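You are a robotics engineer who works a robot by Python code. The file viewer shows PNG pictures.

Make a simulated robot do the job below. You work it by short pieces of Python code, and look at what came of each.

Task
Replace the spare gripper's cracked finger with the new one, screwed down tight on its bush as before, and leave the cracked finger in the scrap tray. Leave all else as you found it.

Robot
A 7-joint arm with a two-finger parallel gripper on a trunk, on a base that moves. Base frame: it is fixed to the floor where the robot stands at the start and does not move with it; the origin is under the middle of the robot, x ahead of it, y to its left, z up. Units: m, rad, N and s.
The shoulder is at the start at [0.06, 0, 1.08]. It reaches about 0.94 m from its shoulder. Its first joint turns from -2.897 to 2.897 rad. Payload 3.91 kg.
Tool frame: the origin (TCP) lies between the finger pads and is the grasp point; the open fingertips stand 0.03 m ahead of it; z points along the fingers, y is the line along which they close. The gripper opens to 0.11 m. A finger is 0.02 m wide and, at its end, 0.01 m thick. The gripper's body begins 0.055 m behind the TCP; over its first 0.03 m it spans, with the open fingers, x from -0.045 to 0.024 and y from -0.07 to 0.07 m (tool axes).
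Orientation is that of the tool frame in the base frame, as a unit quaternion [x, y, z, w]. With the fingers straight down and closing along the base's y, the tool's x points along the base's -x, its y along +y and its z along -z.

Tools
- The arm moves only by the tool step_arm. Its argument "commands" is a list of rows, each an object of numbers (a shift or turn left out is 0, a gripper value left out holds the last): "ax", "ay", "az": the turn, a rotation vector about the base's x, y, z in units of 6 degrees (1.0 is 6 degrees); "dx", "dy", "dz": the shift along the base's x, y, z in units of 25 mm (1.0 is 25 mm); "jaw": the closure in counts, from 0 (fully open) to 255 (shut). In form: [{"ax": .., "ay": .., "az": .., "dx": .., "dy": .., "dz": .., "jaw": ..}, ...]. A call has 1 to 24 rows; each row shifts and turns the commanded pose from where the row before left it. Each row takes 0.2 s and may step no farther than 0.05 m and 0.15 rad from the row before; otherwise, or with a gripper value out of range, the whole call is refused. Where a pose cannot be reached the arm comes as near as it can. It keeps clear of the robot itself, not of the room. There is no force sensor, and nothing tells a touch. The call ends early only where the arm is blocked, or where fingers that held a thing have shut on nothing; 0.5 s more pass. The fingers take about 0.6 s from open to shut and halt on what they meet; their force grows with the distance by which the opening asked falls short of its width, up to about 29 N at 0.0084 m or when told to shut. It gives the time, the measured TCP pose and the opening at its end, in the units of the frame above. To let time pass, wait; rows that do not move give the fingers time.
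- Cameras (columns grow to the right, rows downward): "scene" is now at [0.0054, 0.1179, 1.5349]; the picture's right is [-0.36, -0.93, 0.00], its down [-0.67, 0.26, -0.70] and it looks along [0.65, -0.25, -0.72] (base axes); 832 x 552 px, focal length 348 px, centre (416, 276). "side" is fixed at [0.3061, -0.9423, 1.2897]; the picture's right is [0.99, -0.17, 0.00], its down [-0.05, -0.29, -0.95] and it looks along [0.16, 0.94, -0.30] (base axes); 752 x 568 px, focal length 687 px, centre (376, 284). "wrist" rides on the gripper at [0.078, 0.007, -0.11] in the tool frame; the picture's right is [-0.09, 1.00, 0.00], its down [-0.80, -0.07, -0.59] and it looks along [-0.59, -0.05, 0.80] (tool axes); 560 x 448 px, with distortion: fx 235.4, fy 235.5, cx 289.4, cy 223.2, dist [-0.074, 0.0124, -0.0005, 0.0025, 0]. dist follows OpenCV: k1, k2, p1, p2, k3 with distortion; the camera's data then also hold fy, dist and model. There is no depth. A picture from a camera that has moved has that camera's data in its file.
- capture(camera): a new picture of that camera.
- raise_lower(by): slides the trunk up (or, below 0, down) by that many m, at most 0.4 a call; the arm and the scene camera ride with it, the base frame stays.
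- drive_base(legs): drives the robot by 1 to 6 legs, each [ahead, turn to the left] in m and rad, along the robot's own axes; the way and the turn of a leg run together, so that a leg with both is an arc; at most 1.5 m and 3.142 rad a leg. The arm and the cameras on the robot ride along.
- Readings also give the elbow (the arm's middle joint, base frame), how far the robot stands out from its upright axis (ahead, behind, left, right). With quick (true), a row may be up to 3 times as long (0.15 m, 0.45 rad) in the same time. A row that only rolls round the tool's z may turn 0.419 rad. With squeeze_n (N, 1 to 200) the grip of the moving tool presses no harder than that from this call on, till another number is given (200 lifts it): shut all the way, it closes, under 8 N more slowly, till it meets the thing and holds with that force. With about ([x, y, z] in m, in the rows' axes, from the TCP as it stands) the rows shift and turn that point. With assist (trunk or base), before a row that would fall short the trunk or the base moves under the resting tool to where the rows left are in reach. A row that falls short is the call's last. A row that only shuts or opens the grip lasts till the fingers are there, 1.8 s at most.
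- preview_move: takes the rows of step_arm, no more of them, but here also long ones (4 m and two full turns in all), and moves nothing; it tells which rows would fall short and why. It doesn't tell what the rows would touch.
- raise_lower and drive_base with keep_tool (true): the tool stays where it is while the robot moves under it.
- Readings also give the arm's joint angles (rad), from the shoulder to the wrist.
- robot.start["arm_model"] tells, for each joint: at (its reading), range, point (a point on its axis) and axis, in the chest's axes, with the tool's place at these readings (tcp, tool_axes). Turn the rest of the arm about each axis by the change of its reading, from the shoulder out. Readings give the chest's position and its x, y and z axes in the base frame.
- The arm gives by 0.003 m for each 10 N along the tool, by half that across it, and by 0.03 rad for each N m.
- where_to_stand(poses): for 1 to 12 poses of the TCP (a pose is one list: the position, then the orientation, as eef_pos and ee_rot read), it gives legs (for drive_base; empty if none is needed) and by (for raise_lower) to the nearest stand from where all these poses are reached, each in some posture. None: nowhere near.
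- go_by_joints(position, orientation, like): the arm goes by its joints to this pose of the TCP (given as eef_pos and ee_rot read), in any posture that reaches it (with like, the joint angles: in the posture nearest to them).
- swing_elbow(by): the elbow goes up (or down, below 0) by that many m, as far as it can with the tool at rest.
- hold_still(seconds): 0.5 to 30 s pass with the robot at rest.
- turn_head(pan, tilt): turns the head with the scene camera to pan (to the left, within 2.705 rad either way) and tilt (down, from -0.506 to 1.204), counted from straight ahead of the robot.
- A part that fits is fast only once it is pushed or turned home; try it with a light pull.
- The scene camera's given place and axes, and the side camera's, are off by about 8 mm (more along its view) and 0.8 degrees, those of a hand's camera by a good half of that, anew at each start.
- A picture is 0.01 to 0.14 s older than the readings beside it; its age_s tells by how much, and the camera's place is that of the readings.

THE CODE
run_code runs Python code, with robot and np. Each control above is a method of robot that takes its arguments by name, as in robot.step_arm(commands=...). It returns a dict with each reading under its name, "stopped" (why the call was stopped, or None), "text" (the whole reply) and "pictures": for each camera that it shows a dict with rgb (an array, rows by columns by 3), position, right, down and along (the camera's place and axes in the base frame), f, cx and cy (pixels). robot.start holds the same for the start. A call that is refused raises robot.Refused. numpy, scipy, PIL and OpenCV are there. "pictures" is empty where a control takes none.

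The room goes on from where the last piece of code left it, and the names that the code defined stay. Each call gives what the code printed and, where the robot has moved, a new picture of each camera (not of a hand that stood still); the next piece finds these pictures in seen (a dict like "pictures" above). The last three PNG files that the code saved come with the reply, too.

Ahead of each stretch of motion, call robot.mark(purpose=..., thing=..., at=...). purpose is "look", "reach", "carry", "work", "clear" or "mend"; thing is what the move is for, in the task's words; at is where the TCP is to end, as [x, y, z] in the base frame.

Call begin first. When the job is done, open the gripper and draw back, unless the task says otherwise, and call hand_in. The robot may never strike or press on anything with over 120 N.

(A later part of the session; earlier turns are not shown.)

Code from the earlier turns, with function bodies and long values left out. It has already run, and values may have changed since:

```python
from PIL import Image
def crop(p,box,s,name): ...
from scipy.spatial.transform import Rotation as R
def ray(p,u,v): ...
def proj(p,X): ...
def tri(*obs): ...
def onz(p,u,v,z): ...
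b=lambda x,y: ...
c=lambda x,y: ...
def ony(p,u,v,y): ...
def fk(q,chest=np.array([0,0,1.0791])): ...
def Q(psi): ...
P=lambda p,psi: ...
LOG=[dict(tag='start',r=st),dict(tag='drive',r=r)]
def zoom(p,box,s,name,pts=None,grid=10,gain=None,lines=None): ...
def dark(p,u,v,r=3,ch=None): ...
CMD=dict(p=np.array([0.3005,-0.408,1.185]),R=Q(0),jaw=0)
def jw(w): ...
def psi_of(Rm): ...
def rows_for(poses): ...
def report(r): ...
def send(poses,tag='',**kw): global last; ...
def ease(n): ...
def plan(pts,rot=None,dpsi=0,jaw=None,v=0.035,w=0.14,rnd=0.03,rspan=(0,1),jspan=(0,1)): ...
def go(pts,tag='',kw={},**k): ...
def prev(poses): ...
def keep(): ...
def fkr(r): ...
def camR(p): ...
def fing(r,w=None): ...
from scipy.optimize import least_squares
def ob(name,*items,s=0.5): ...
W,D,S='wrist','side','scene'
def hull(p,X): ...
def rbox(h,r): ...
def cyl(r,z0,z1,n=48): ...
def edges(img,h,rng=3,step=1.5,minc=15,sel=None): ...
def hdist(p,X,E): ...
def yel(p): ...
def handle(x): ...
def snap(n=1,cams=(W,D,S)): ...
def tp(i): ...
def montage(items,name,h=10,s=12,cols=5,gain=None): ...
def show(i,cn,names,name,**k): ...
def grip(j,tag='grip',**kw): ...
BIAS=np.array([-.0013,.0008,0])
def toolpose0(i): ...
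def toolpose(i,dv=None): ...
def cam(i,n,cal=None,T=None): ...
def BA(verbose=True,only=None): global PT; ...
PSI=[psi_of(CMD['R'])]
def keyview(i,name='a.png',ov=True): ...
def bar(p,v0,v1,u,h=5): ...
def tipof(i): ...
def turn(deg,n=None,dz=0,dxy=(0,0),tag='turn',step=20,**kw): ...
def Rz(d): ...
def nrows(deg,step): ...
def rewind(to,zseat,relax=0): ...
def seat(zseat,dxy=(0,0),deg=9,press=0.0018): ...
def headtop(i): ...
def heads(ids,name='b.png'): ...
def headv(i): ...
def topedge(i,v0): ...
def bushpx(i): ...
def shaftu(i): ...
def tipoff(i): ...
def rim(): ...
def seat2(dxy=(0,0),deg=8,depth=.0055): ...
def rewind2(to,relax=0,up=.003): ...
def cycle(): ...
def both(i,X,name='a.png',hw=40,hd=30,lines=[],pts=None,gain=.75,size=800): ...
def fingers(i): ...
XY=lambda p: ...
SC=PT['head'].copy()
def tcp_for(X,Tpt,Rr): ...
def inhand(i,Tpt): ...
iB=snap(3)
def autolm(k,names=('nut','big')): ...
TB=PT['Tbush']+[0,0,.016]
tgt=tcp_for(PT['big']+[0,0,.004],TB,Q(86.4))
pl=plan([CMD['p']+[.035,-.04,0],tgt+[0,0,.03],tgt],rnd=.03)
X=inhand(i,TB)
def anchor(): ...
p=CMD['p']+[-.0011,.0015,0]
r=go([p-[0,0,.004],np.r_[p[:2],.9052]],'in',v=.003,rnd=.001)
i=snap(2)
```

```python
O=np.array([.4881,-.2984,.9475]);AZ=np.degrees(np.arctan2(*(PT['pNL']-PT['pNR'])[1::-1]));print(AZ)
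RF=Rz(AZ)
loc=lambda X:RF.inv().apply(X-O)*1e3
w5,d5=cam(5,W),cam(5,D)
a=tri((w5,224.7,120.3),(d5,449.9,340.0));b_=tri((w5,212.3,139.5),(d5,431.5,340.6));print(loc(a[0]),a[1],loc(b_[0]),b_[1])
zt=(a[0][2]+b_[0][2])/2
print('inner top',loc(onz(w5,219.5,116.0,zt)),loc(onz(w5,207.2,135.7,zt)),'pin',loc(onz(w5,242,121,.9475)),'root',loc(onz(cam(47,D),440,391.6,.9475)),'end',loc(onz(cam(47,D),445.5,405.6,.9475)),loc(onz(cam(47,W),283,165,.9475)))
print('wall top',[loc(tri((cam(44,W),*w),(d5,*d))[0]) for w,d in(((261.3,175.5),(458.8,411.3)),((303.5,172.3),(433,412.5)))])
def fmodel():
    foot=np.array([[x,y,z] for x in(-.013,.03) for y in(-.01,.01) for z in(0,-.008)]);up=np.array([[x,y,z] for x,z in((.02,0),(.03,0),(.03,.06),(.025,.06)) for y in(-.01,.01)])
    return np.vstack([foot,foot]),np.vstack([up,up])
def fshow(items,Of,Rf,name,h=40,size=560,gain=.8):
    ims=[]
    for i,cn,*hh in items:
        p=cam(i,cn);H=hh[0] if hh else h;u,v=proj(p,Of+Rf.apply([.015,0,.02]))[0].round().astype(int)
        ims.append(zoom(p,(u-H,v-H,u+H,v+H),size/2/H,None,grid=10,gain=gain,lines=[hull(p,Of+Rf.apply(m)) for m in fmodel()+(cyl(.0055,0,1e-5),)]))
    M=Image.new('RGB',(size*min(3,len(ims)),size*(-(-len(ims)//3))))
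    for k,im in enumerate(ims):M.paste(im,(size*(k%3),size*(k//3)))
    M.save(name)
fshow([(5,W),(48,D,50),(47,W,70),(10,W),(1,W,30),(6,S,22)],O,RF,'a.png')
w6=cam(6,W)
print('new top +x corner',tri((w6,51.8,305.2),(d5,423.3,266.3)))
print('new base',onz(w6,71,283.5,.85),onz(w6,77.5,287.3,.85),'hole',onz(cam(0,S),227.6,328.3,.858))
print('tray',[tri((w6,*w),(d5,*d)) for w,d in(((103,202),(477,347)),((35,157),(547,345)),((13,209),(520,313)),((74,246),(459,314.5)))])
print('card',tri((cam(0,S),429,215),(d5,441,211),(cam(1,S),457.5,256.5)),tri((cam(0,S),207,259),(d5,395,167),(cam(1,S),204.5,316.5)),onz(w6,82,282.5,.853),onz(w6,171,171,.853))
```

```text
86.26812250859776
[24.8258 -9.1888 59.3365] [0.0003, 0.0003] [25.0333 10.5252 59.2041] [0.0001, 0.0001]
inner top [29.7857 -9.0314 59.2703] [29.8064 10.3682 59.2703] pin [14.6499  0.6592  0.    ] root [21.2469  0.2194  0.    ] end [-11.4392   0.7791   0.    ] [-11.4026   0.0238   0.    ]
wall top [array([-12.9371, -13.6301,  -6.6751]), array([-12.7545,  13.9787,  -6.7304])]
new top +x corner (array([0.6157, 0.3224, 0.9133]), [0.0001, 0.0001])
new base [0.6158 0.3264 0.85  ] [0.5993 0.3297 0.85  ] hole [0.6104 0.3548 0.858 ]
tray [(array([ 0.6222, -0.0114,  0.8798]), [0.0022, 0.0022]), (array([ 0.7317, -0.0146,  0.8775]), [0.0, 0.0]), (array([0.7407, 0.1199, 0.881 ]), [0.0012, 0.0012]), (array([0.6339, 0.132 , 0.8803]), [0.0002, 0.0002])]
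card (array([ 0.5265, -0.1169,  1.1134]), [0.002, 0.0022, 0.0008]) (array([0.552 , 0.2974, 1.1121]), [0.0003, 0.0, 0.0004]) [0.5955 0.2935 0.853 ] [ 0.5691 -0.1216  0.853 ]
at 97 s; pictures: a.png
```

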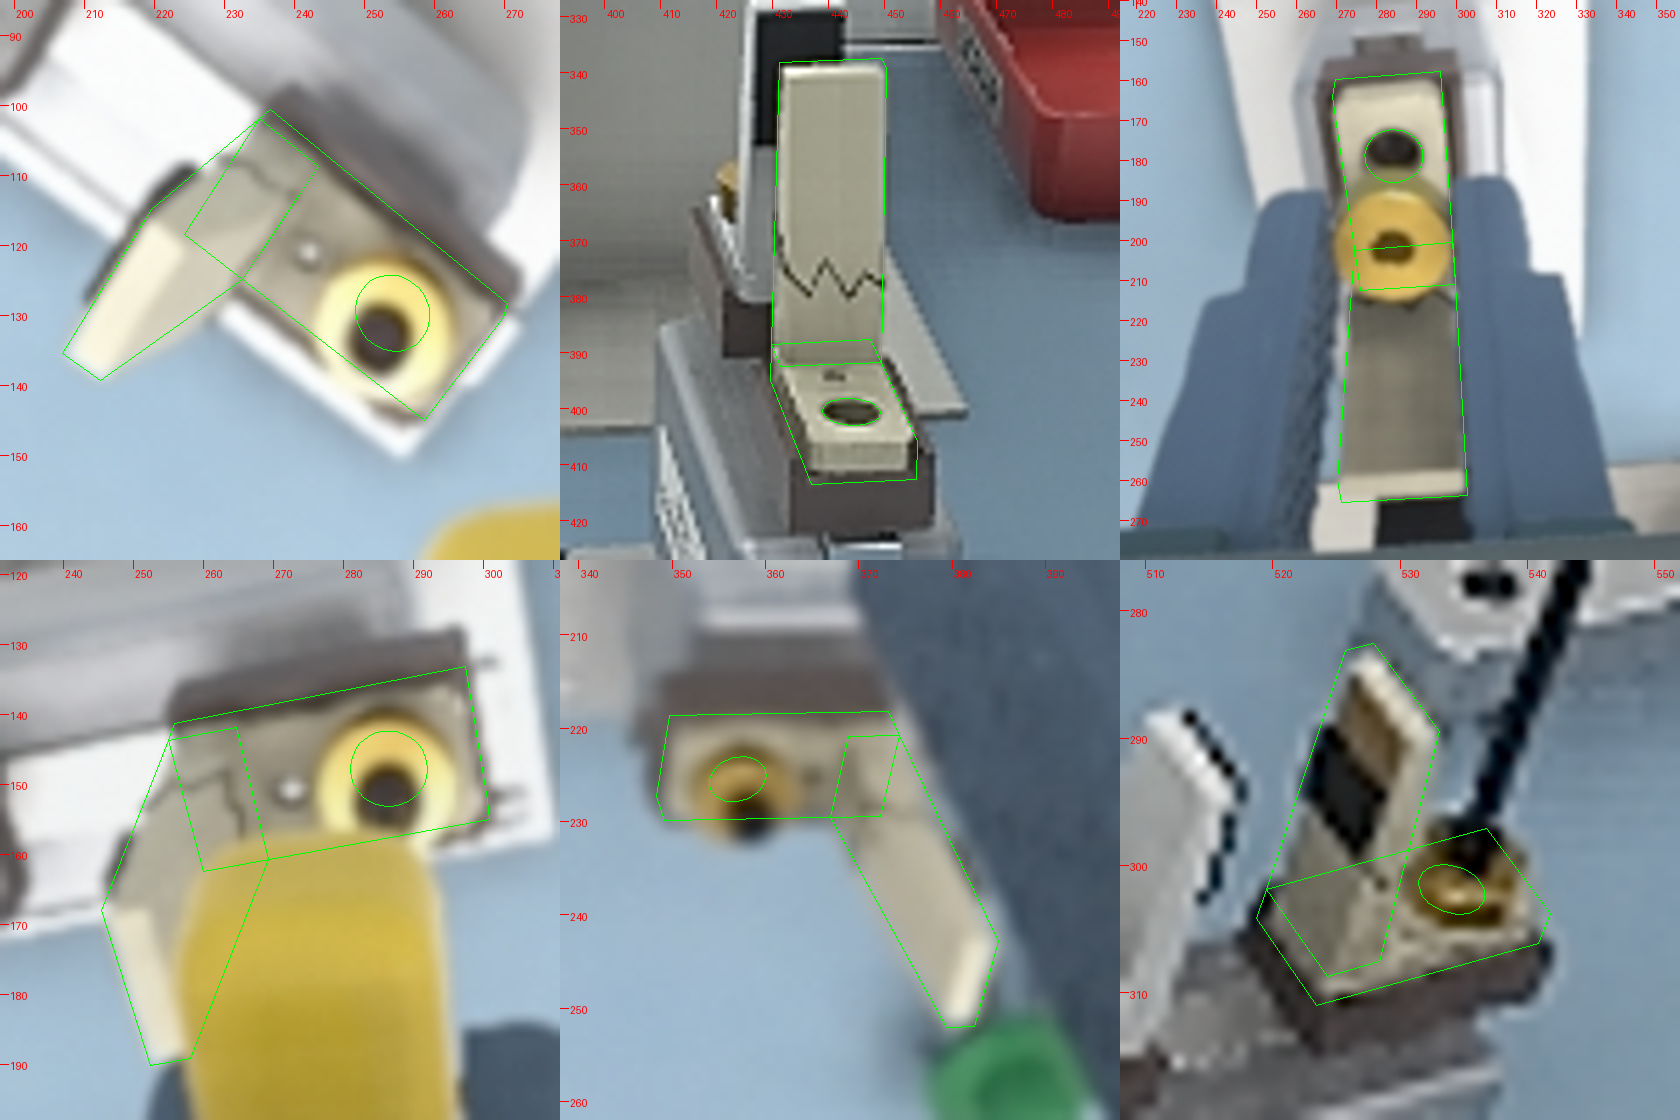

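```python
def fmodel():
    foot=np.array([[x,y,z] for x in(-.0115,.03) for y in(-.01,.01) for z in(0,-.007)]);up=np.array([[x,y,z] for x,z in((.021,0),(.03,0),(.03,.0592),(.025,.0592),(.021,.03)) for y in(-.01,.01)])
    return np.vstack([foot,foot]),np.vstack([up,up])
robot.mark(purpose="clear",thing="bush",at=[0.6006,-0.41,0.96])
r=grip(jw(.036),'release');iPB=snap(2);anchor()
G=O+RF.apply([.0255,.0003,.061])
robot.mark(purpose="reach",thing="cracked finger",at=[float(v) for v in G])
tgt=G-BIAS
pl=plan([CMD['p']+[0,0,.06],tgt+[.03,-.045,.05],tgt+[0,-.004,.045],tgt],rnd=.03,jaw=jw(.04),jspan=(.3,.6));prev(pl)
r=send(pl,'tofinger');i=snap(3)
both(i,G-[0,0,.025],hw=70,hd=50,lines=fingers(i)+[O+RF.apply(m) for m in fmodel()]);print(loc(toolpose(i)[0]))
```

```text
[50] t 97.5 pos [0.601, -0.4103, 0.9053] err mm [-0.8  0.3  0.1] psi 86.35 rot err mrad [-2.9 -2.7 -0.8] w 0.0356 q [0.576, 0.81, -0.316, 1.539, 0.307, 0.838, -2.515] chest z 1.08  
  tool[50] [ 0.6006 -0.4096  0.9048] psi 86.29 zaxis mrad [ 4.3 -6.3] | vs cmd mm [-1.29  1.05 -0.37] mrad [-6.3 -4.3 -2. ] | vs read [-0.44  0.74 -0.47]
11 every row is in reach
[51] t 100.1 pos [0.4913, -0.2736, 1.0088] err mm [0.5 0.1 0.3] psi 86.11 rot err mrad [-1.3  4.3 -5. ] w 0.0388 q [0.389, 0.274, -0.396, 2.114, 0.143, 0.782, -2.382] chest z 1.0798  
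  tool[51] [ 0.49   -0.2729  1.0093] psi 86.16 zaxis mrad [-2.5 -4. ] | vs cmd mm [-0.74  0.84  0.83] mrad [-4.   2.4 -4.1] | vs read [-1.28  0.71  0.53]
[25.5782 -0.2519 61.8306]
at 100 s; pictures: scene, wrist, side, a.png
```

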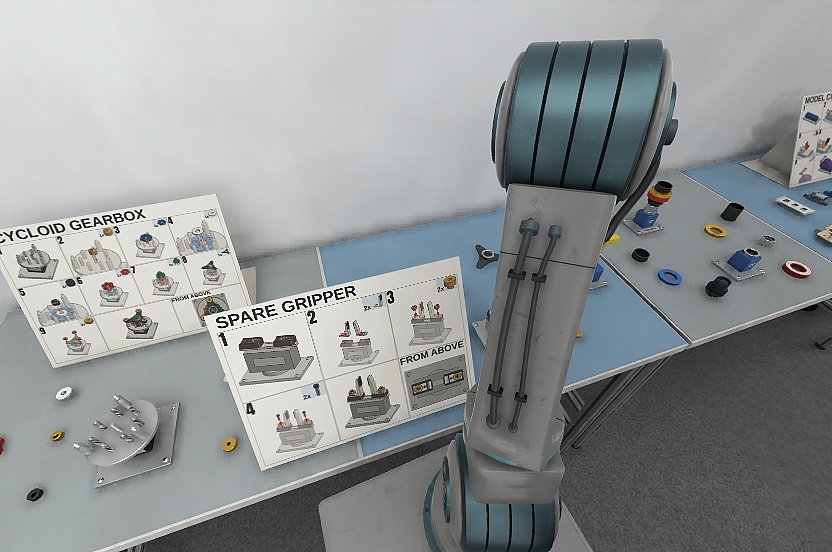

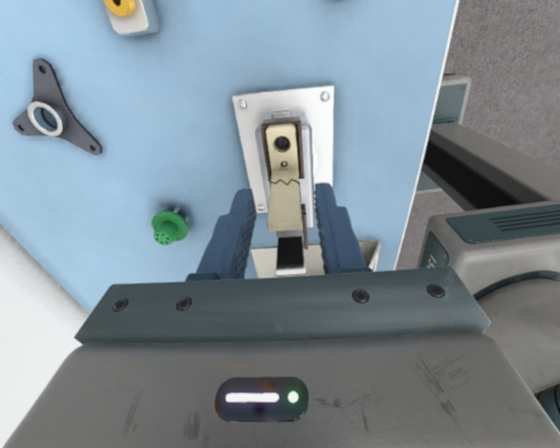

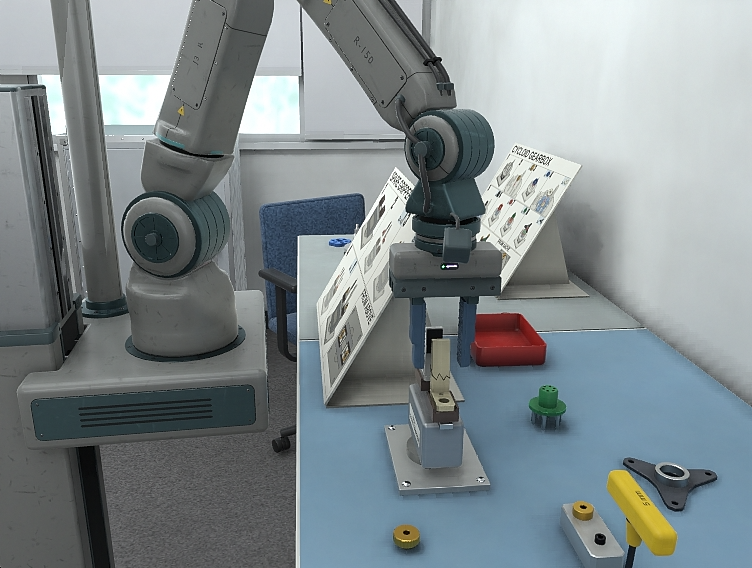

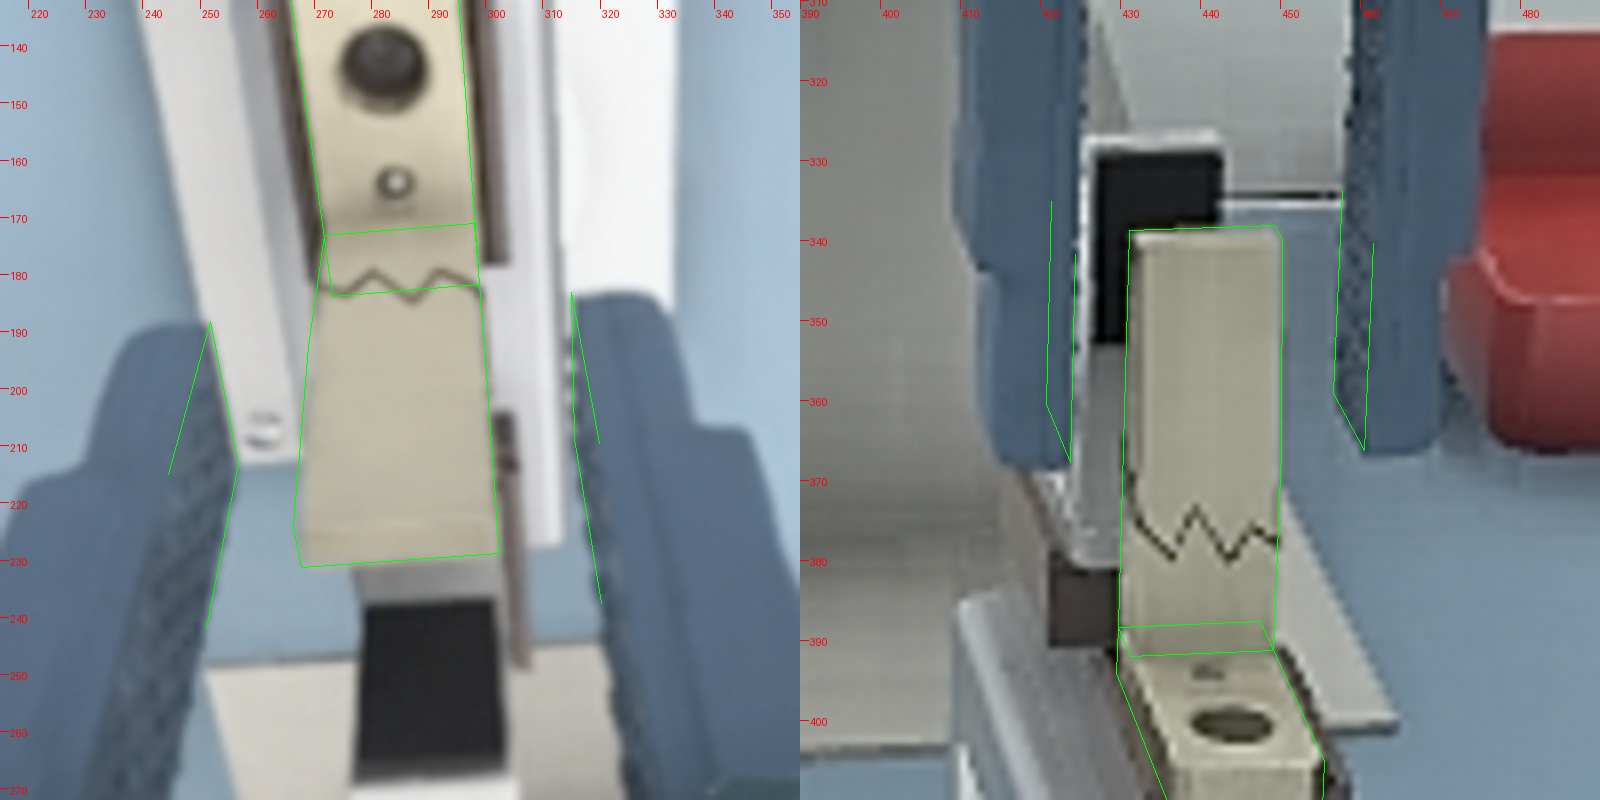

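```python
anchor();p=CMD['p'].copy()
r=grip(255,'gripfinger');iF=snap(3)
assert .016<r['width']<.022
robot.mark(purpose="carry",thing="cracked finger",at=[0.683,0.07,0.921])
r=go([p+[0,0,.004]],'pull',v=.002)
if abs(r['eef_pos'][2]-CMD['p'][2])<.002:
    r=go([p+[0,0,.026],p+[.04,0,.03]],'pull',v=.009,rnd=.012)
i=snap(3);both(i,O+[0,.01,-.005],hw=40,hd=30,gain=.6)
```

```text
[52] t 101.6 pos [0.4918, -0.272, 1.0098] err mm [0.5 1.7 0.5] psi 86.27 rot err mrad [-1.5 -4.2 -2.2] w 0.019 q [0.391, 0.269, -0.396, 2.119, 0.145, 0.775, -2.384] chest z 1.0798  
  tool[52] [ 0.4902 -0.2725  1.0093] psi 86.12 zaxis mrad [ 5.3 -7. ] | vs cmd mm [-1.14  1.18 -0.02] mrad [-7.  -5.3 -5. ] | vs read [-1.63 -0.51 -0.49]
[53] t 102.3 pos [0.4918, -0.2722, 1.013] err mm [ 0.5  1.5 -0.3] psi 86.27 rot err mrad [-2.9 -2.7 -2.2] w 0.019 q [0.389, 0.264, -0.398, 2.114, 0.141, 0.787, -2.381] chest z 1.0798  
[54] t 104.6 pos [0.5307, -0.2724, 1.0371] err mm [-0.6  1.3 -2.2] psi 86.27 rot err mrad [-2.9 -2.7 -2.2] w 0.019 q [0.311, 0.291, -0.428, 1.99, 0.152, 0.887, -2.325] chest z 1.0795  
  tool[54] [ 0.5295 -0.2719  1.0373] psi 86.15 zaxis mrad [ 4.  -8.7] | vs cmd mm [-1.84  1.79 -2.04] mrad [-8.7 -4.  -4.3] | vs read [-1.22  0.5   0.19]
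at 105 s; pictures: scene, wrist, side, a.png
```

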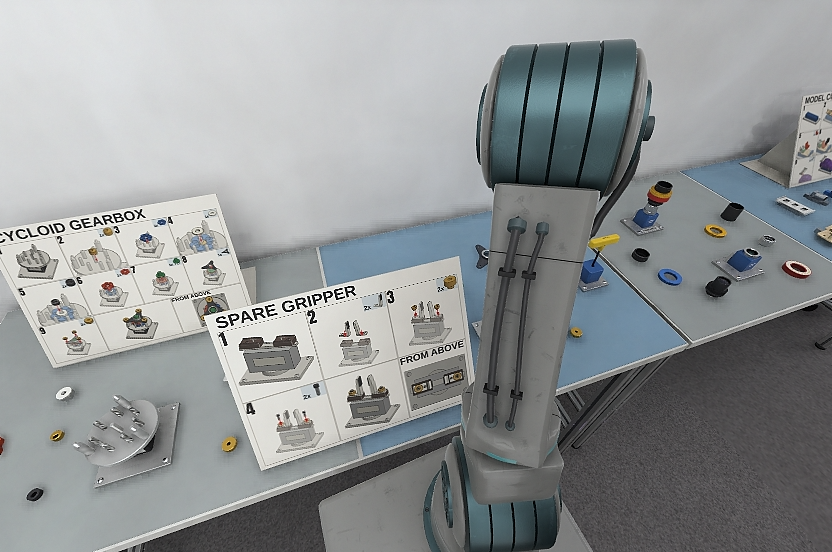

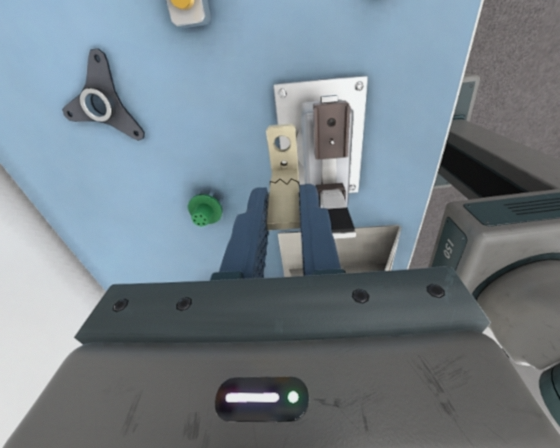

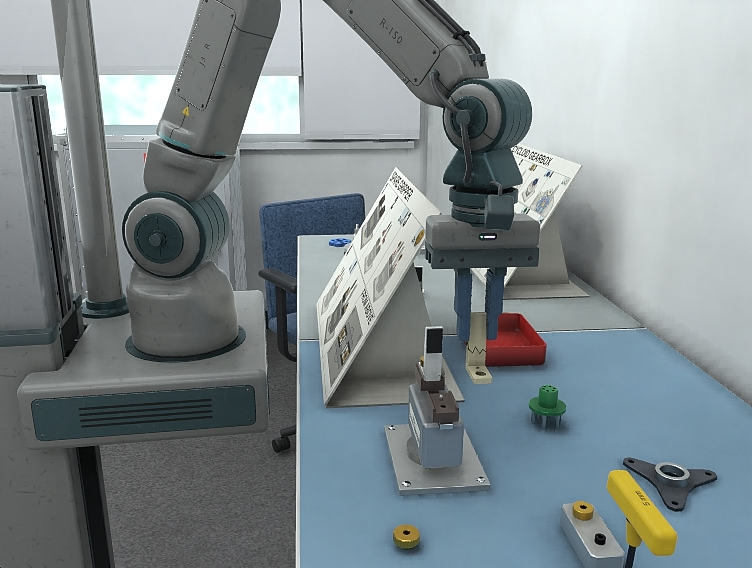

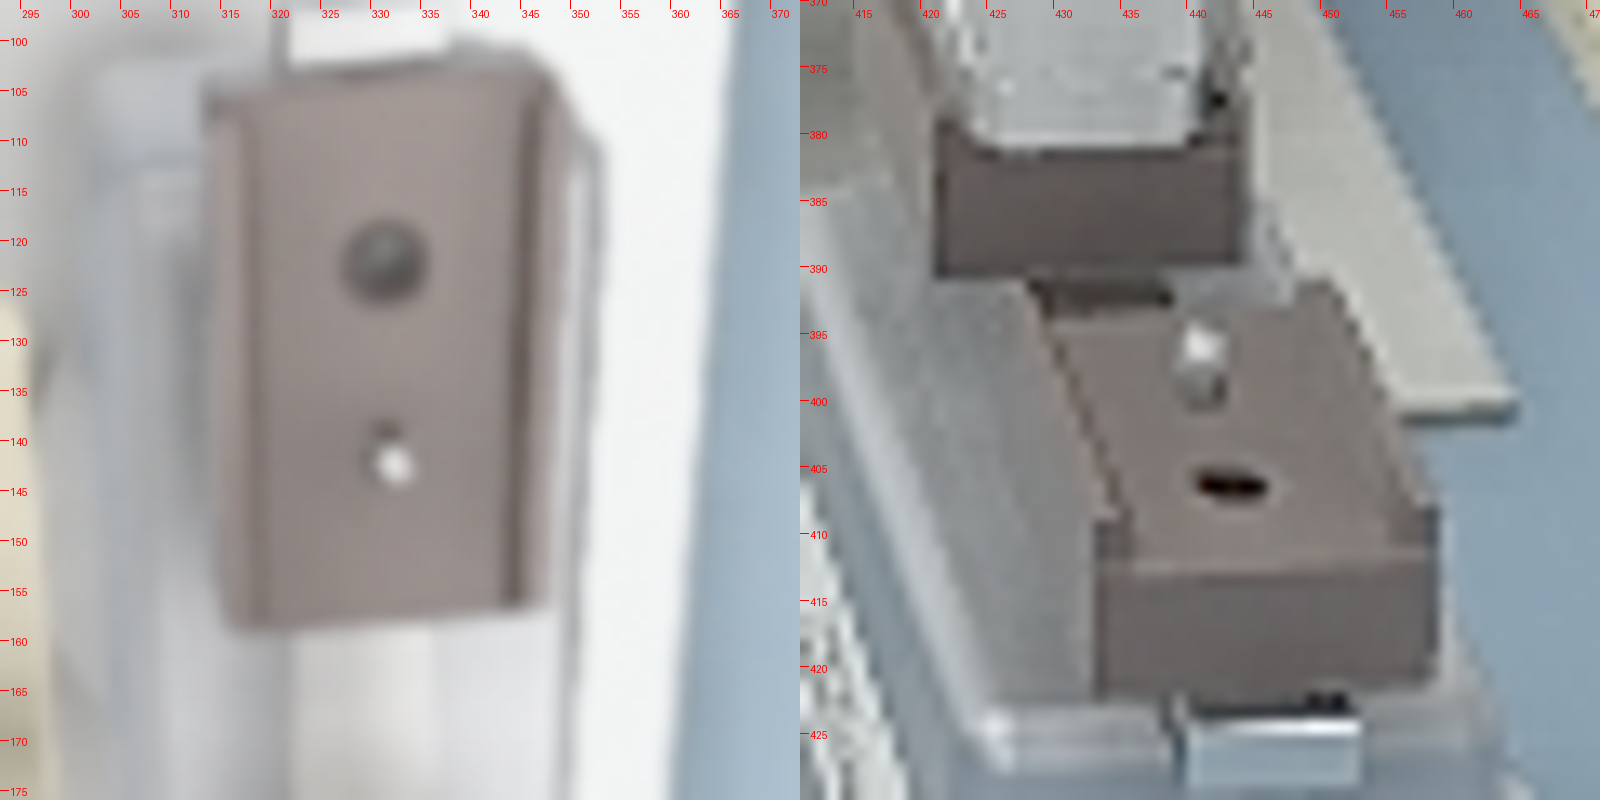

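```python
ob('thole',(54,W,331.4,122.3),(54,D,443.4,406.0),s=.35);ob('pintop',(54,W,332.3,142.5),(54,D,441.2,396.0),s=.4);ob('foothole',(51,W,282.0,144.2),s=.5)
cTR,cTL,cBR,cBL=map(np.array,([.528,-.118,1.114],[.553,.298,1.114],[.378,-.108,.852],[.405,.308,.852]))
g=np.linspace(0,1,60);CARD=np.array([(cBR*(1-a)+cBL*a)*(1-b)+(cTR*(1-a)+cTL*a)*b for a in g for b in g])
def clear(q,chest):
    p,M,pts=fk(q,np.array(chest));out={}
    def seg(a,b,r):
        t=np.clip((CARD-a)@(b-a)/((b-a)@(b-a)),0,1);return round(float(np.linalg.norm(CARD-(a+t[:,None]*(b-a)),axis=1).min()-r),3)
    a6=np.cross(pts[5]-pts[4],p-pts[5]);a6/=np.linalg.norm(a6);T=lambda v:p+M@v
    return dict(upper=seg(pts[1],pts[3],.06),elbow=seg(pts[3],pts[4],.065),fore=seg(pts[4],pts[5],.05),drum=seg(pts[5]-.025*a6,pts[5]+.025*a6,.048),neck=seg(pts[5],T([0,0,-.1]),.042),body=seg(T([0,-.06,-.078]),T([0,.06,-.078]),.035),box=seg(T([-.03,0,-.07]),T([-.03,0,-.09]),.028),cam=seg(T([.085,.007,-.125]),T([.04,0,-.125]),.025))
def chk(): print(last['elbow'],clear(last['joint angles'],last['chest position']))
anchor()
pl=plan([(.665,-.262,1.035),(.68,-.10,1.025)],rnd=.07);prev(pl)
pl=plan([(.668,-.262,1.035),(.686,.07,1.02),(.686,.072,.975)],rnd=.07);prev(pl)
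r=send(pl,'totray');i=snap(2);chk()
```

```text
10 every row is in reach
16 every row is in reach
[55] t 108.1 pos [0.6864, 0.0739, 0.9768] err mm [0.4 1.9 1.8] psi 86.11 rot err mrad [ 2.9  2.7 -5. ] w 0.019 q [-0.342, 0.515, -0.25, 1.826, 0.175, 0.824, -1.501] chest z 1.0798  
  tool[55] [0.685  0.0739 0.9761] psi 86.21 zaxis mrad [-0.4  2. ] | vs cmd mm [-0.95  1.95  1.13] mrad [ 2.   0.4 -3.3] | vs read [-1.35  0.05 -0.67]
[0.4038, 0.0616, 1.3944] {'upper': 0.206, 'elbow': 0.166, 'fore': 0.098, 'drum': 0.11, 'neck': 0.103, 'body': 0.068, 'box': 0.124, 'cam': 0.113}
at 108 s; pictures: scene, wrist, side
```

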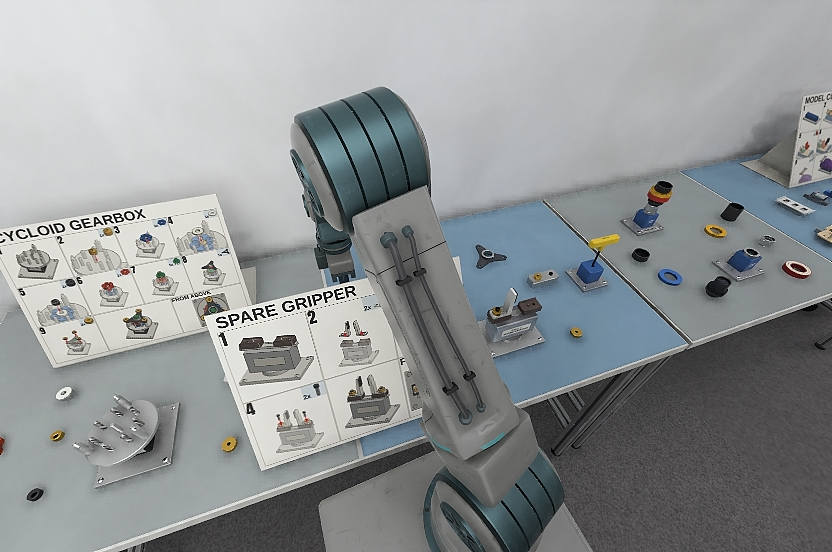

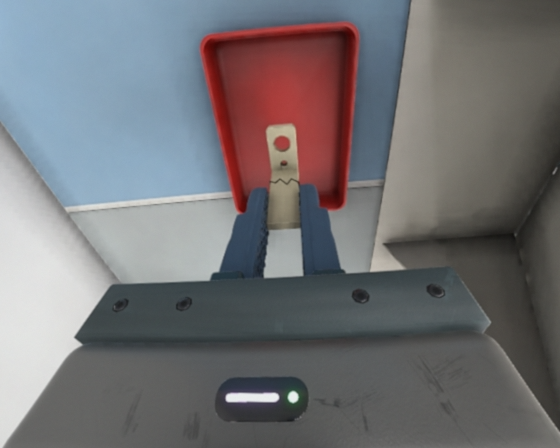

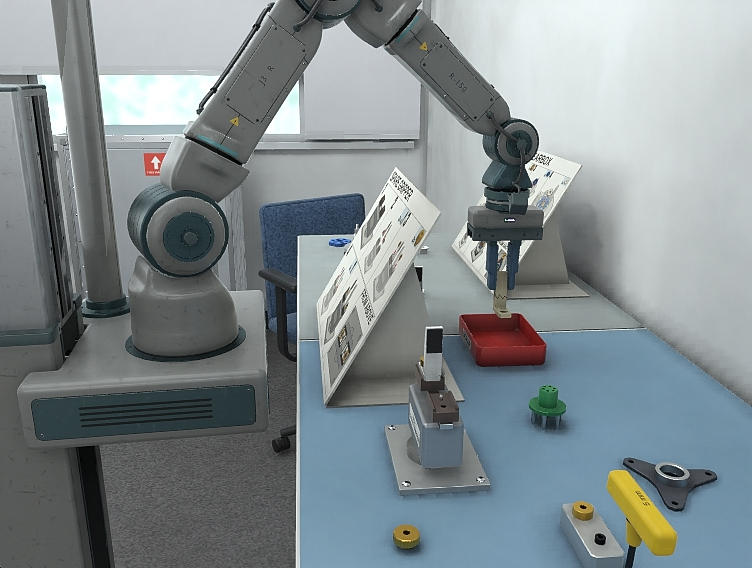

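```python
anchor();p=CMD['p'].copy()
pl=plan([np.r_[p[:2],.926]],v=.014)+[(np.r_[p[:2],z],CMD['R'],None) for z in(.9235,.921)]
r=send(pl,'traydown');i=snap(2);chk()
zoom(cam(i,D),(445,270,560,375),8,'a.png')
```

```text
[56] t 109.9 pos [0.6853, 0.0711, 0.9213] err mm [-1.  -2.   0.3] psi 86.19 rot err mrad [ 5.7  2.7 -3.7] w 0.019 q [-0.311, 0.607, -0.215, 1.855, 0.197, 0.702, -1.525] chest z 1.0798  
  tool[56] [0.6846 0.0709 0.9216] psi 86.20 zaxis mrad [0.4 2. ] | vs cmd mm [-1.74 -2.26  0.63] mrad [ 2.  -0.4 -3.6] | vs read [-0.7  -0.21  0.33]
[0.4333, 0.0679, 1.3707] {'upper': 0.185, 'elbow': 0.13, 'fore': 0.07, 'drum': 0.097, 'neck': 0.103, 'body': 0.095, 'box': 0.149, 'cam': 0.128}
at 110 s; pictures: scene, wrist, side, a.png
```

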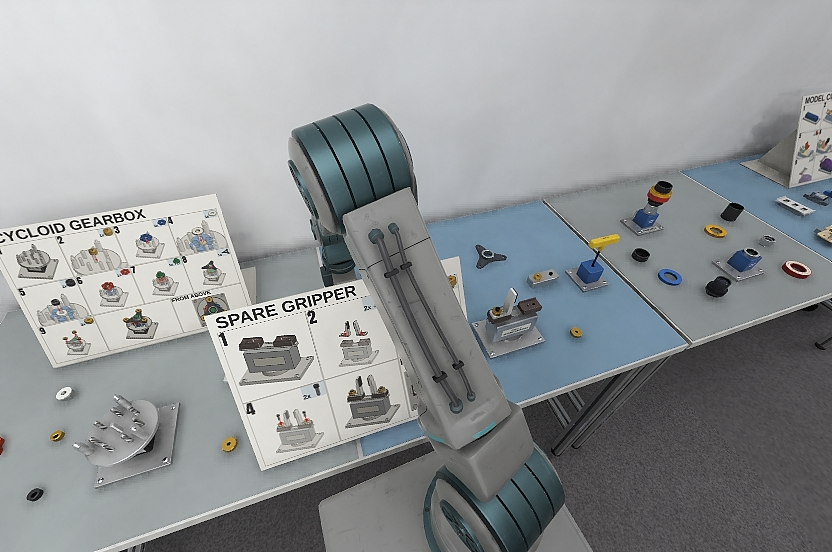

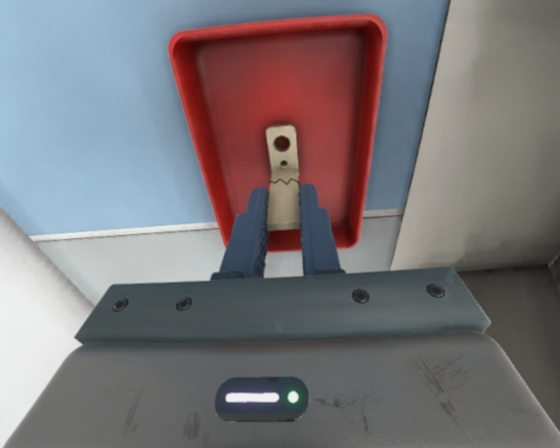

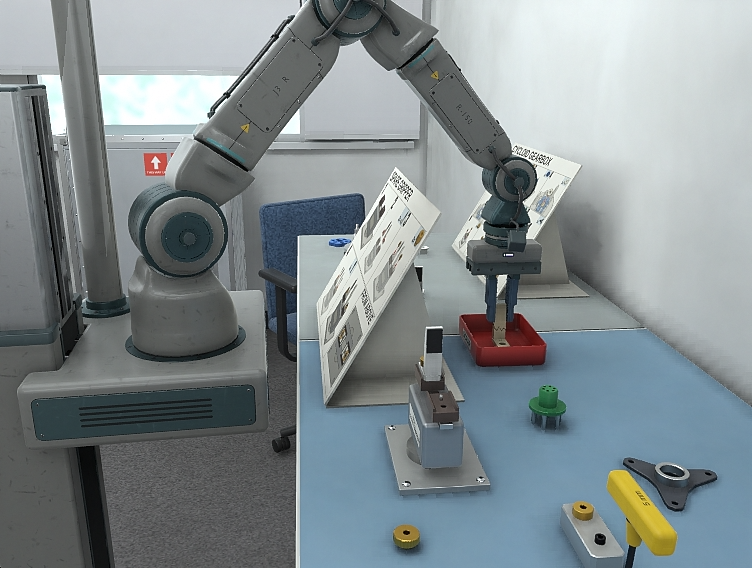

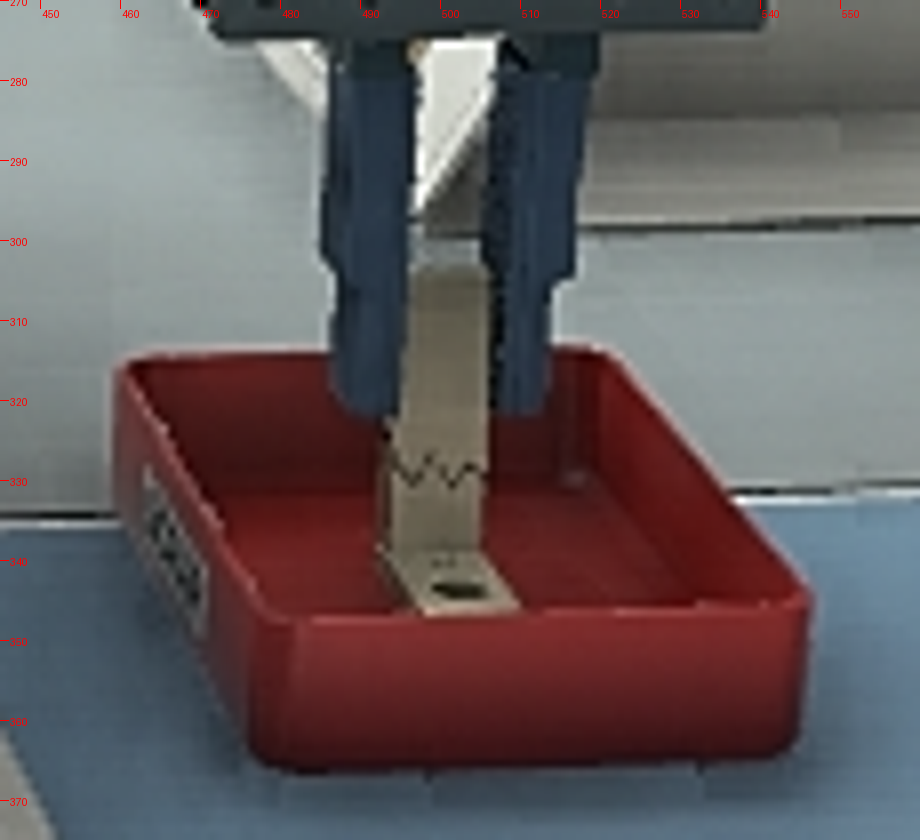

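```python
robot.mark(purpose="clear",thing="cracked finger",at=[0.686,0.072,1.0])
r=send([(CMD['p']-[0,0,.0008],CMD['R'],None),(CMD['p']-[0,0,.0008],CMD['R'],jw(.044))],'release');anchor()
robot.mark(purpose="reach",thing="new finger",at=[0.608,0.331,0.92])
pl=plan([CMD['p']+[0,0,.11],(.69,.20,1.04),(.675,.315,1.03)],dpsi=-180,w=.149,rnd=.04,rspan=(.15,1));prev(pl)
# quicker first stretch: straight up before the turn begins
up=[(CMD['p']+[0,0,z],CMD['R'],None) for z in(.008,.025,.05)]
sv=dict(CMD);CMD['p']=up[-1][0]
pl=up+plan([sv['p']+[0,.005,.115],(.69,.20,1.04),(.675,.315,1.03)],dpsi=-180,w=.149,rnd=.04);CMD.update(sv);prev(pl)
r=send(pl[:3],'up');r=send(pl[3:],'tonew');PSI[0]=-93.6;i=snap(3);chk()
```

```text
[57] t 110.6 pos [0.686, 0.0725, 0.9214] err mm [-0.3 -0.6  1.2] psi 86.19 rot err mrad [ 5.7  2.7 -3.7] w 0.044 q [-0.311, 0.609, -0.215, 1.855, 0.197, 0.698, -1.524] chest z 1.0798  
27 every row is in reach
27 every row is in reach
[58] t 111.7 pos [0.6887, 0.0721, 0.9711] err mm [ 2.7 -0.4 -0.3] psi 86.19 rot err mrad [ 2.9  2.7 -3.7] w 0.044 q [-0.321, 0.525, -0.229, 1.82, 0.162, 0.815, -1.496] chest z 1.0798  
[59] t 116.9 pos [0.6749, 0.3138, 1.0294] err mm [-0.1 -1.2 -0.6] psi -94.13 rot err mrad [-2.7  2.9 -9.3] w 0.044 q [-1.126, 0.784, -0.895, 1.459, 0.63, 1.206, 1.784] chest z 1.0792  
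  tool[59] [0.6734 0.3149 1.0294] psi -94.08 zaxis mrad [-4.1  2.4] | vs cmd mm [-1.59 -0.07 -0.56] mrad [ 2.3  4.1 -8.4] | vs read [-1.49  1.13  0.04]
[0.3445, 0.243, 1.3294] {'upper': 0.219, 'elbow': 0.163, 'fore': 0.106, 'drum': 0.123, 'neck': 0.08, 'body': 0.029, 'box': 0.091, 'cam': 0.116}
at 117 s; pictures: scene, wrist, side
```

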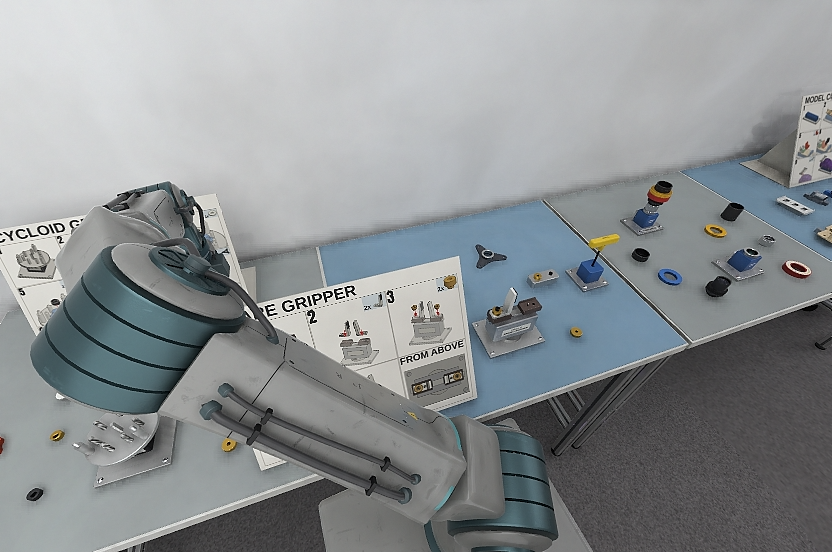

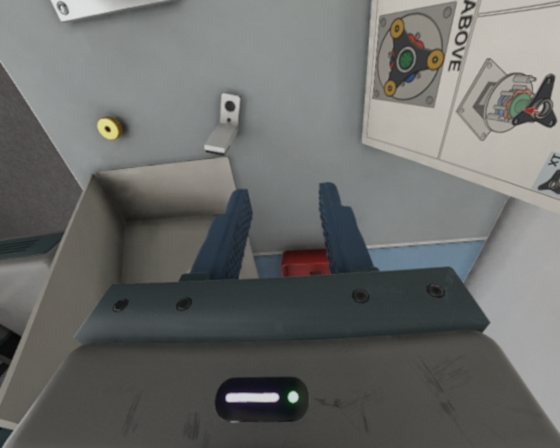

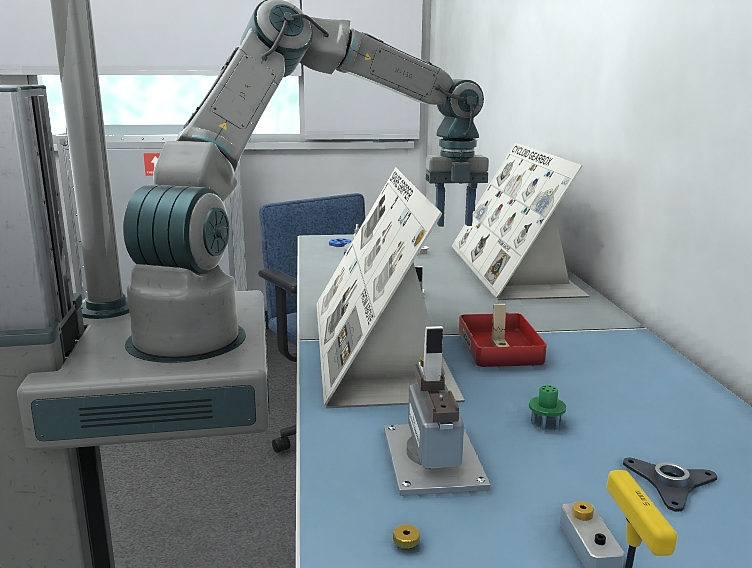

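```python
p=cam(59,W);h=dark(p,230,105.5,7);pn=dark(p,228.6,120.5,3.2);print(h,pn)
ON=onz(p,*h,.857);PN=onz(p,*pn,.857);print(ON,PN,np.linalg.norm(PN-ON),np.degrees(np.arctan2(*(PN-ON)[1::-1])))
RN=Rz(np.degrees(np.arctan2(*(PN-ON)[1::-1])))
zoom(p,(185,85,265,165),12,'a.png',lines=[hull(p,ON+RN.apply(m)) for m in fmodel()],grid=5)
zoom(p,(0,0,560,448),2,'b.png',lines=[proj(p,[cBL+(cTL-cBL)*f for f in np.linspace(0,.75,12)])],grid=50)
print(onz(p,228.5,156.5,.853),onz(p,94,172.5,.853),onz(p,363,143,.853))
def ik(pos,Rr,q0,sw,chest):
    def f(q):
        P_,M,pts=fk(q,chest);ax=pts[5]-pts[1];ax/=np.linalg.norm(ax);e=pts[3]-pts[1];l=np.cross([0,0,1],ax);l/=np.linalg.norm(l);u=np.cross(ax,l)
        return np.r_[P_-pos,(R.from_matrix(M)*Rr.inv()).as_rotvec()*.3,0 if sw is None else .2*(np.arctan2(e@l,e@u)-np.radians(sw))]
    return least_squares(f,q0).x
def swivel(q):
    P_,M,pts=fk(q);ax=pts[5]-pts[1];ax/=np.linalg.norm(ax);e=pts[3]-pts[1];l=np.cross([0,0,1],ax);l/=np.linalg.norm(l);return np.degrees(np.arctan2(e@l,e@np.cross(ax,l)))
print('swivel',swivel(last['joint angles']))
ch=np.array(last['chest position'])
for lean in(0,10,15,20):
    Rl=R.from_rotvec(RN.apply([0,-np.radians(lean),0]))*Q(-93.6);c0=ON+RN.apply([.026,0,.046]);pos=c0-Rl.apply([0,0,.017])
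    for sw in(25,35,45): print(lean,sw,pos,clear(ik(pos,Rl,last['joint angles'],sw,ch),ch))
```

```text
(np.float64(229.98), np.float64(106.44)) (np.float64(228.86), np.float64(120.37))
[0.6168 0.3562 0.857 ] [0.6113 0.3424 0.857 ] 0.014909693423936318 -111.51339580662541
[0.5971 0.3004 0.853 ] [0.4077 0.312  0.853 ] [0.7608 0.2915 0.853 ]
swivel 34.789415602255154
0 25 [0.6073 0.332  0.92  ] {'upper': 0.219, 'elbow': 0.141, 'fore': 0.002, 'drum': 0.013, 'neck': 0.022, 'body': 0.027, 'box': 0.069, 'cam': 0.086}
0 35 [0.6073 0.332  0.92  ] {'upper': 0.219, 'elbow': 0.14, 'fore': 0.002, 'drum': 0.01, 'neck': 0.022, 'body': 0.027, 'box': 0.069, 'cam': 0.086}
0 45 [0.6073 0.332  0.92  ] {'upper': 0.219, 'elbow': 0.139, 'fore': 0.001, 'drum': 0.007, 'neck': 0.022, 'body': 0.027, 'box': 0.069, 'cam': 0.086}
10 25 [0.6083 0.3348 0.9197] {'upper': 0.217, 'elbow': 0.125, 'fore': 0.025, 'drum': 0.044, 'neck': 0.053, 'body': 0.041, 'box': 0.075, 'cam': 0.11}
10 35 [0.6083 0.3348 0.9197] {'upper': 0.219, 'elbow': 0.127, 'fore': 0.026, 'drum': 0.041, 'neck': 0.053, 'body': 0.041, 'box': 0.075, 'cam': 0.11}
10 45 [0.6083 0.3348 0.9197] {'upper': 0.219, 'elbow': 0.128, 'fore': 0.027, 'drum': 0.038, 'neck': 0.053, 'body': 0.041, 'box': 0.075, 'cam': 0.11}
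15 25 [0.6089 0.3361 0.9194] {'upper': 0.208, 'elbow': 0.116, 'fore': 0.035, 'drum': 0.061, 'neck': 0.069, 'body': 0.048, 'box': 0.08, 'cam': 0.122}
15 35 [0.6089 0.3361 0.9194] {'upper': 0.216, 'elbow': 0.118, 'fore': 0.037, 'drum': 0.058, 'neck': 0.069, 'body': 0.048, 'box': 0.08, 'cam': 0.122}
15 45 [0.6089 0.3361 0.9194] {'upper': 0.219, 'elbow': 0.121, 'fore': 0.038, 'drum': 0.055, 'neck': 0.069, 'body': 0.048, 'box': 0.08, 'cam': 0.122}
20 25 [0.6094 0.3375 0.919 ] {'upper': 0.197, 'elbow': 0.106, 'fore': 0.043, 'drum': 0.078, 'neck': 0.084, 'body': 0.056, 'box': 0.086, 'cam': 0.134}
20 35 [0.6094 0.3375 0.919 ] {'upper': 0.204, 'elbow': 0.11, 'fore': 0.046, 'drum': 0.076, 'neck': 0.084, 'body': 0.056, 'box': 0.086, 'cam': 0.134}
20 45 [0.6094 0.3375 0.919 ] {'upper': 0.208, 'elbow': 0.113, 'fore': 0.049, 'drum': 0.073, 'neck': 0.084, 'body': 0.056, 'box': 0.086, 'cam': 0.134}
at 117 s; pictures: a.png, b.png
```

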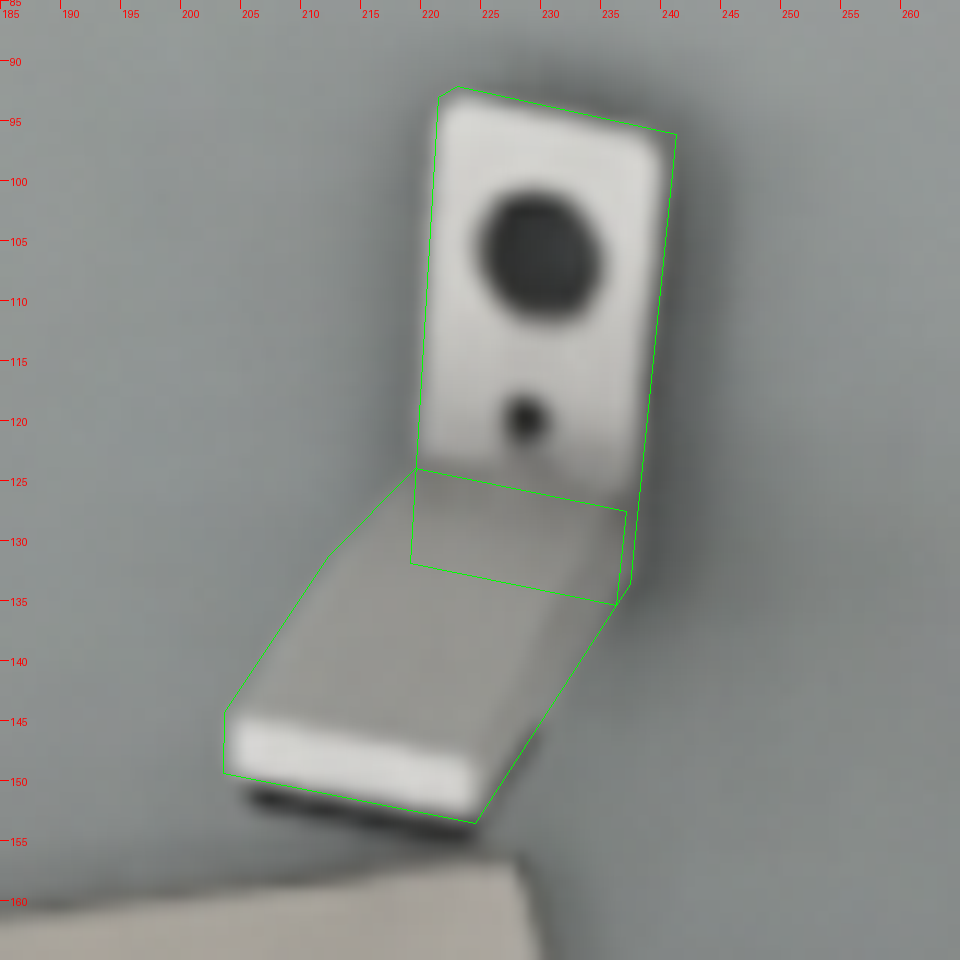

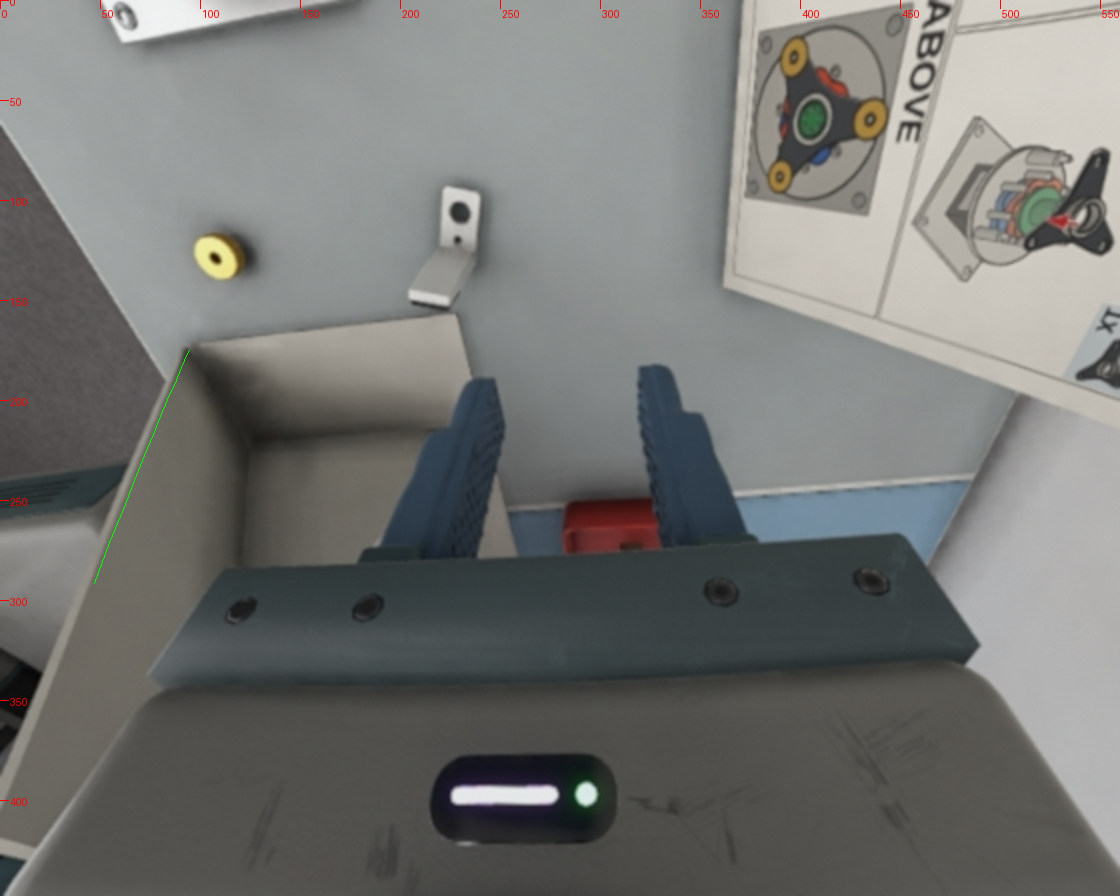

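```python
cTL[1]+=.004;cBL[1]+=.004
CARD=np.array([(cBR*(1-a)+cBL*a)*(1-b)+(cTR*(1-a)+cTL*a)*b for a in g for b in g])
LEAN=14
def grasp_pose(Of,az):
    Rf=Rz(az);Rl=R.from_rotvec(Rf.apply([0,-np.radians(LEAN),0]))*Q(az);return Of+Rf.apply([.0262,0,.044])-Rl.apply([0,0,.015]),Rl
def pathclear(pl,sws=(30,45)):
    out={}
    for sw in sws:
        q=np.array(last['joint angles'])
        for p_,R_,_ in pl:
            q=ik(p_,R_,q,sw,ch)
            for k,v in clear(q,ch).items(): out[k]=min(out.get(k,9),v)
    print(out,q)
GP,GR=grasp_pose(ON,-111.5);pre=GP-GR.apply([0,0,.04])-BIAS
pl=plan([(.665,.36,.985),pre],rot=GR,v=.025,rnd=.04);prev(pl);pathclear(pl);pathclear([(GP-BIAS,GR,0)])
r=send(pl,'prenew');i=snap(3);chk()
p=cam(i,W);u,v=proj(p,ON+RN.apply([.015,0,.02]))[0].astype(int)
zoom(p,(u-55,v-45,u+55,v+65),9,'a.png',lines=[hull(p,ON+RN.apply(m)) for m in fmodel()]+[proj(p,f) for f in fingers(i)],grid=5)
```

```text
7 every row is in reach
{'upper': 0.208, 'elbow': 0.125, 'fore': 0.054, 'drum': 0.067, 'neck': 0.064, 'body': 0.032, 'box': 0.061, 'cam': 0.118} [-1.307   0.9892 -0.9966  1.4761  0.6535  1.2922  2.1793]
{'upper': 0.212, 'elbow': 0.115, 'fore': 0.028, 'drum': 0.049, 'neck': 0.064, 'body': 0.061, 'box': 0.073, 'cam': 0.124} [-1.3025  1.029  -0.9682  1.5312  0.6919  1.2118  2.1497]
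[60] t 118.7 pos [0.6142, 0.3431, 0.9551] err mm [ 0.8 -0.3  0.7] psi -111.43 rot err mrad [-1.   0.1  1.2] w 0.044 q [-1.299, 0.969, -0.967, 1.484, 0.627, 1.276, 2.194] chest z 1.0799  
  tool[60] [0.6126 0.3437 0.9552] psi -111.62 zaxis mrad [ -89.5 -220.8] | vs cmd mm [-0.79  0.24  0.86] mrad [ 4.2  0.4 -2.3] | vs read [-1.62  0.58  0.13]
[0.3116, 0.3052, 1.2777] {'upper': 0.219, 'elbow': 0.136, 'fore': 0.054, 'drum': 0.066, 'neck': 0.062, 'body': 0.058, 'box': 0.059, 'cam': 0.118}
at 119 s; pictures: scene, wrist, side, a.png
```

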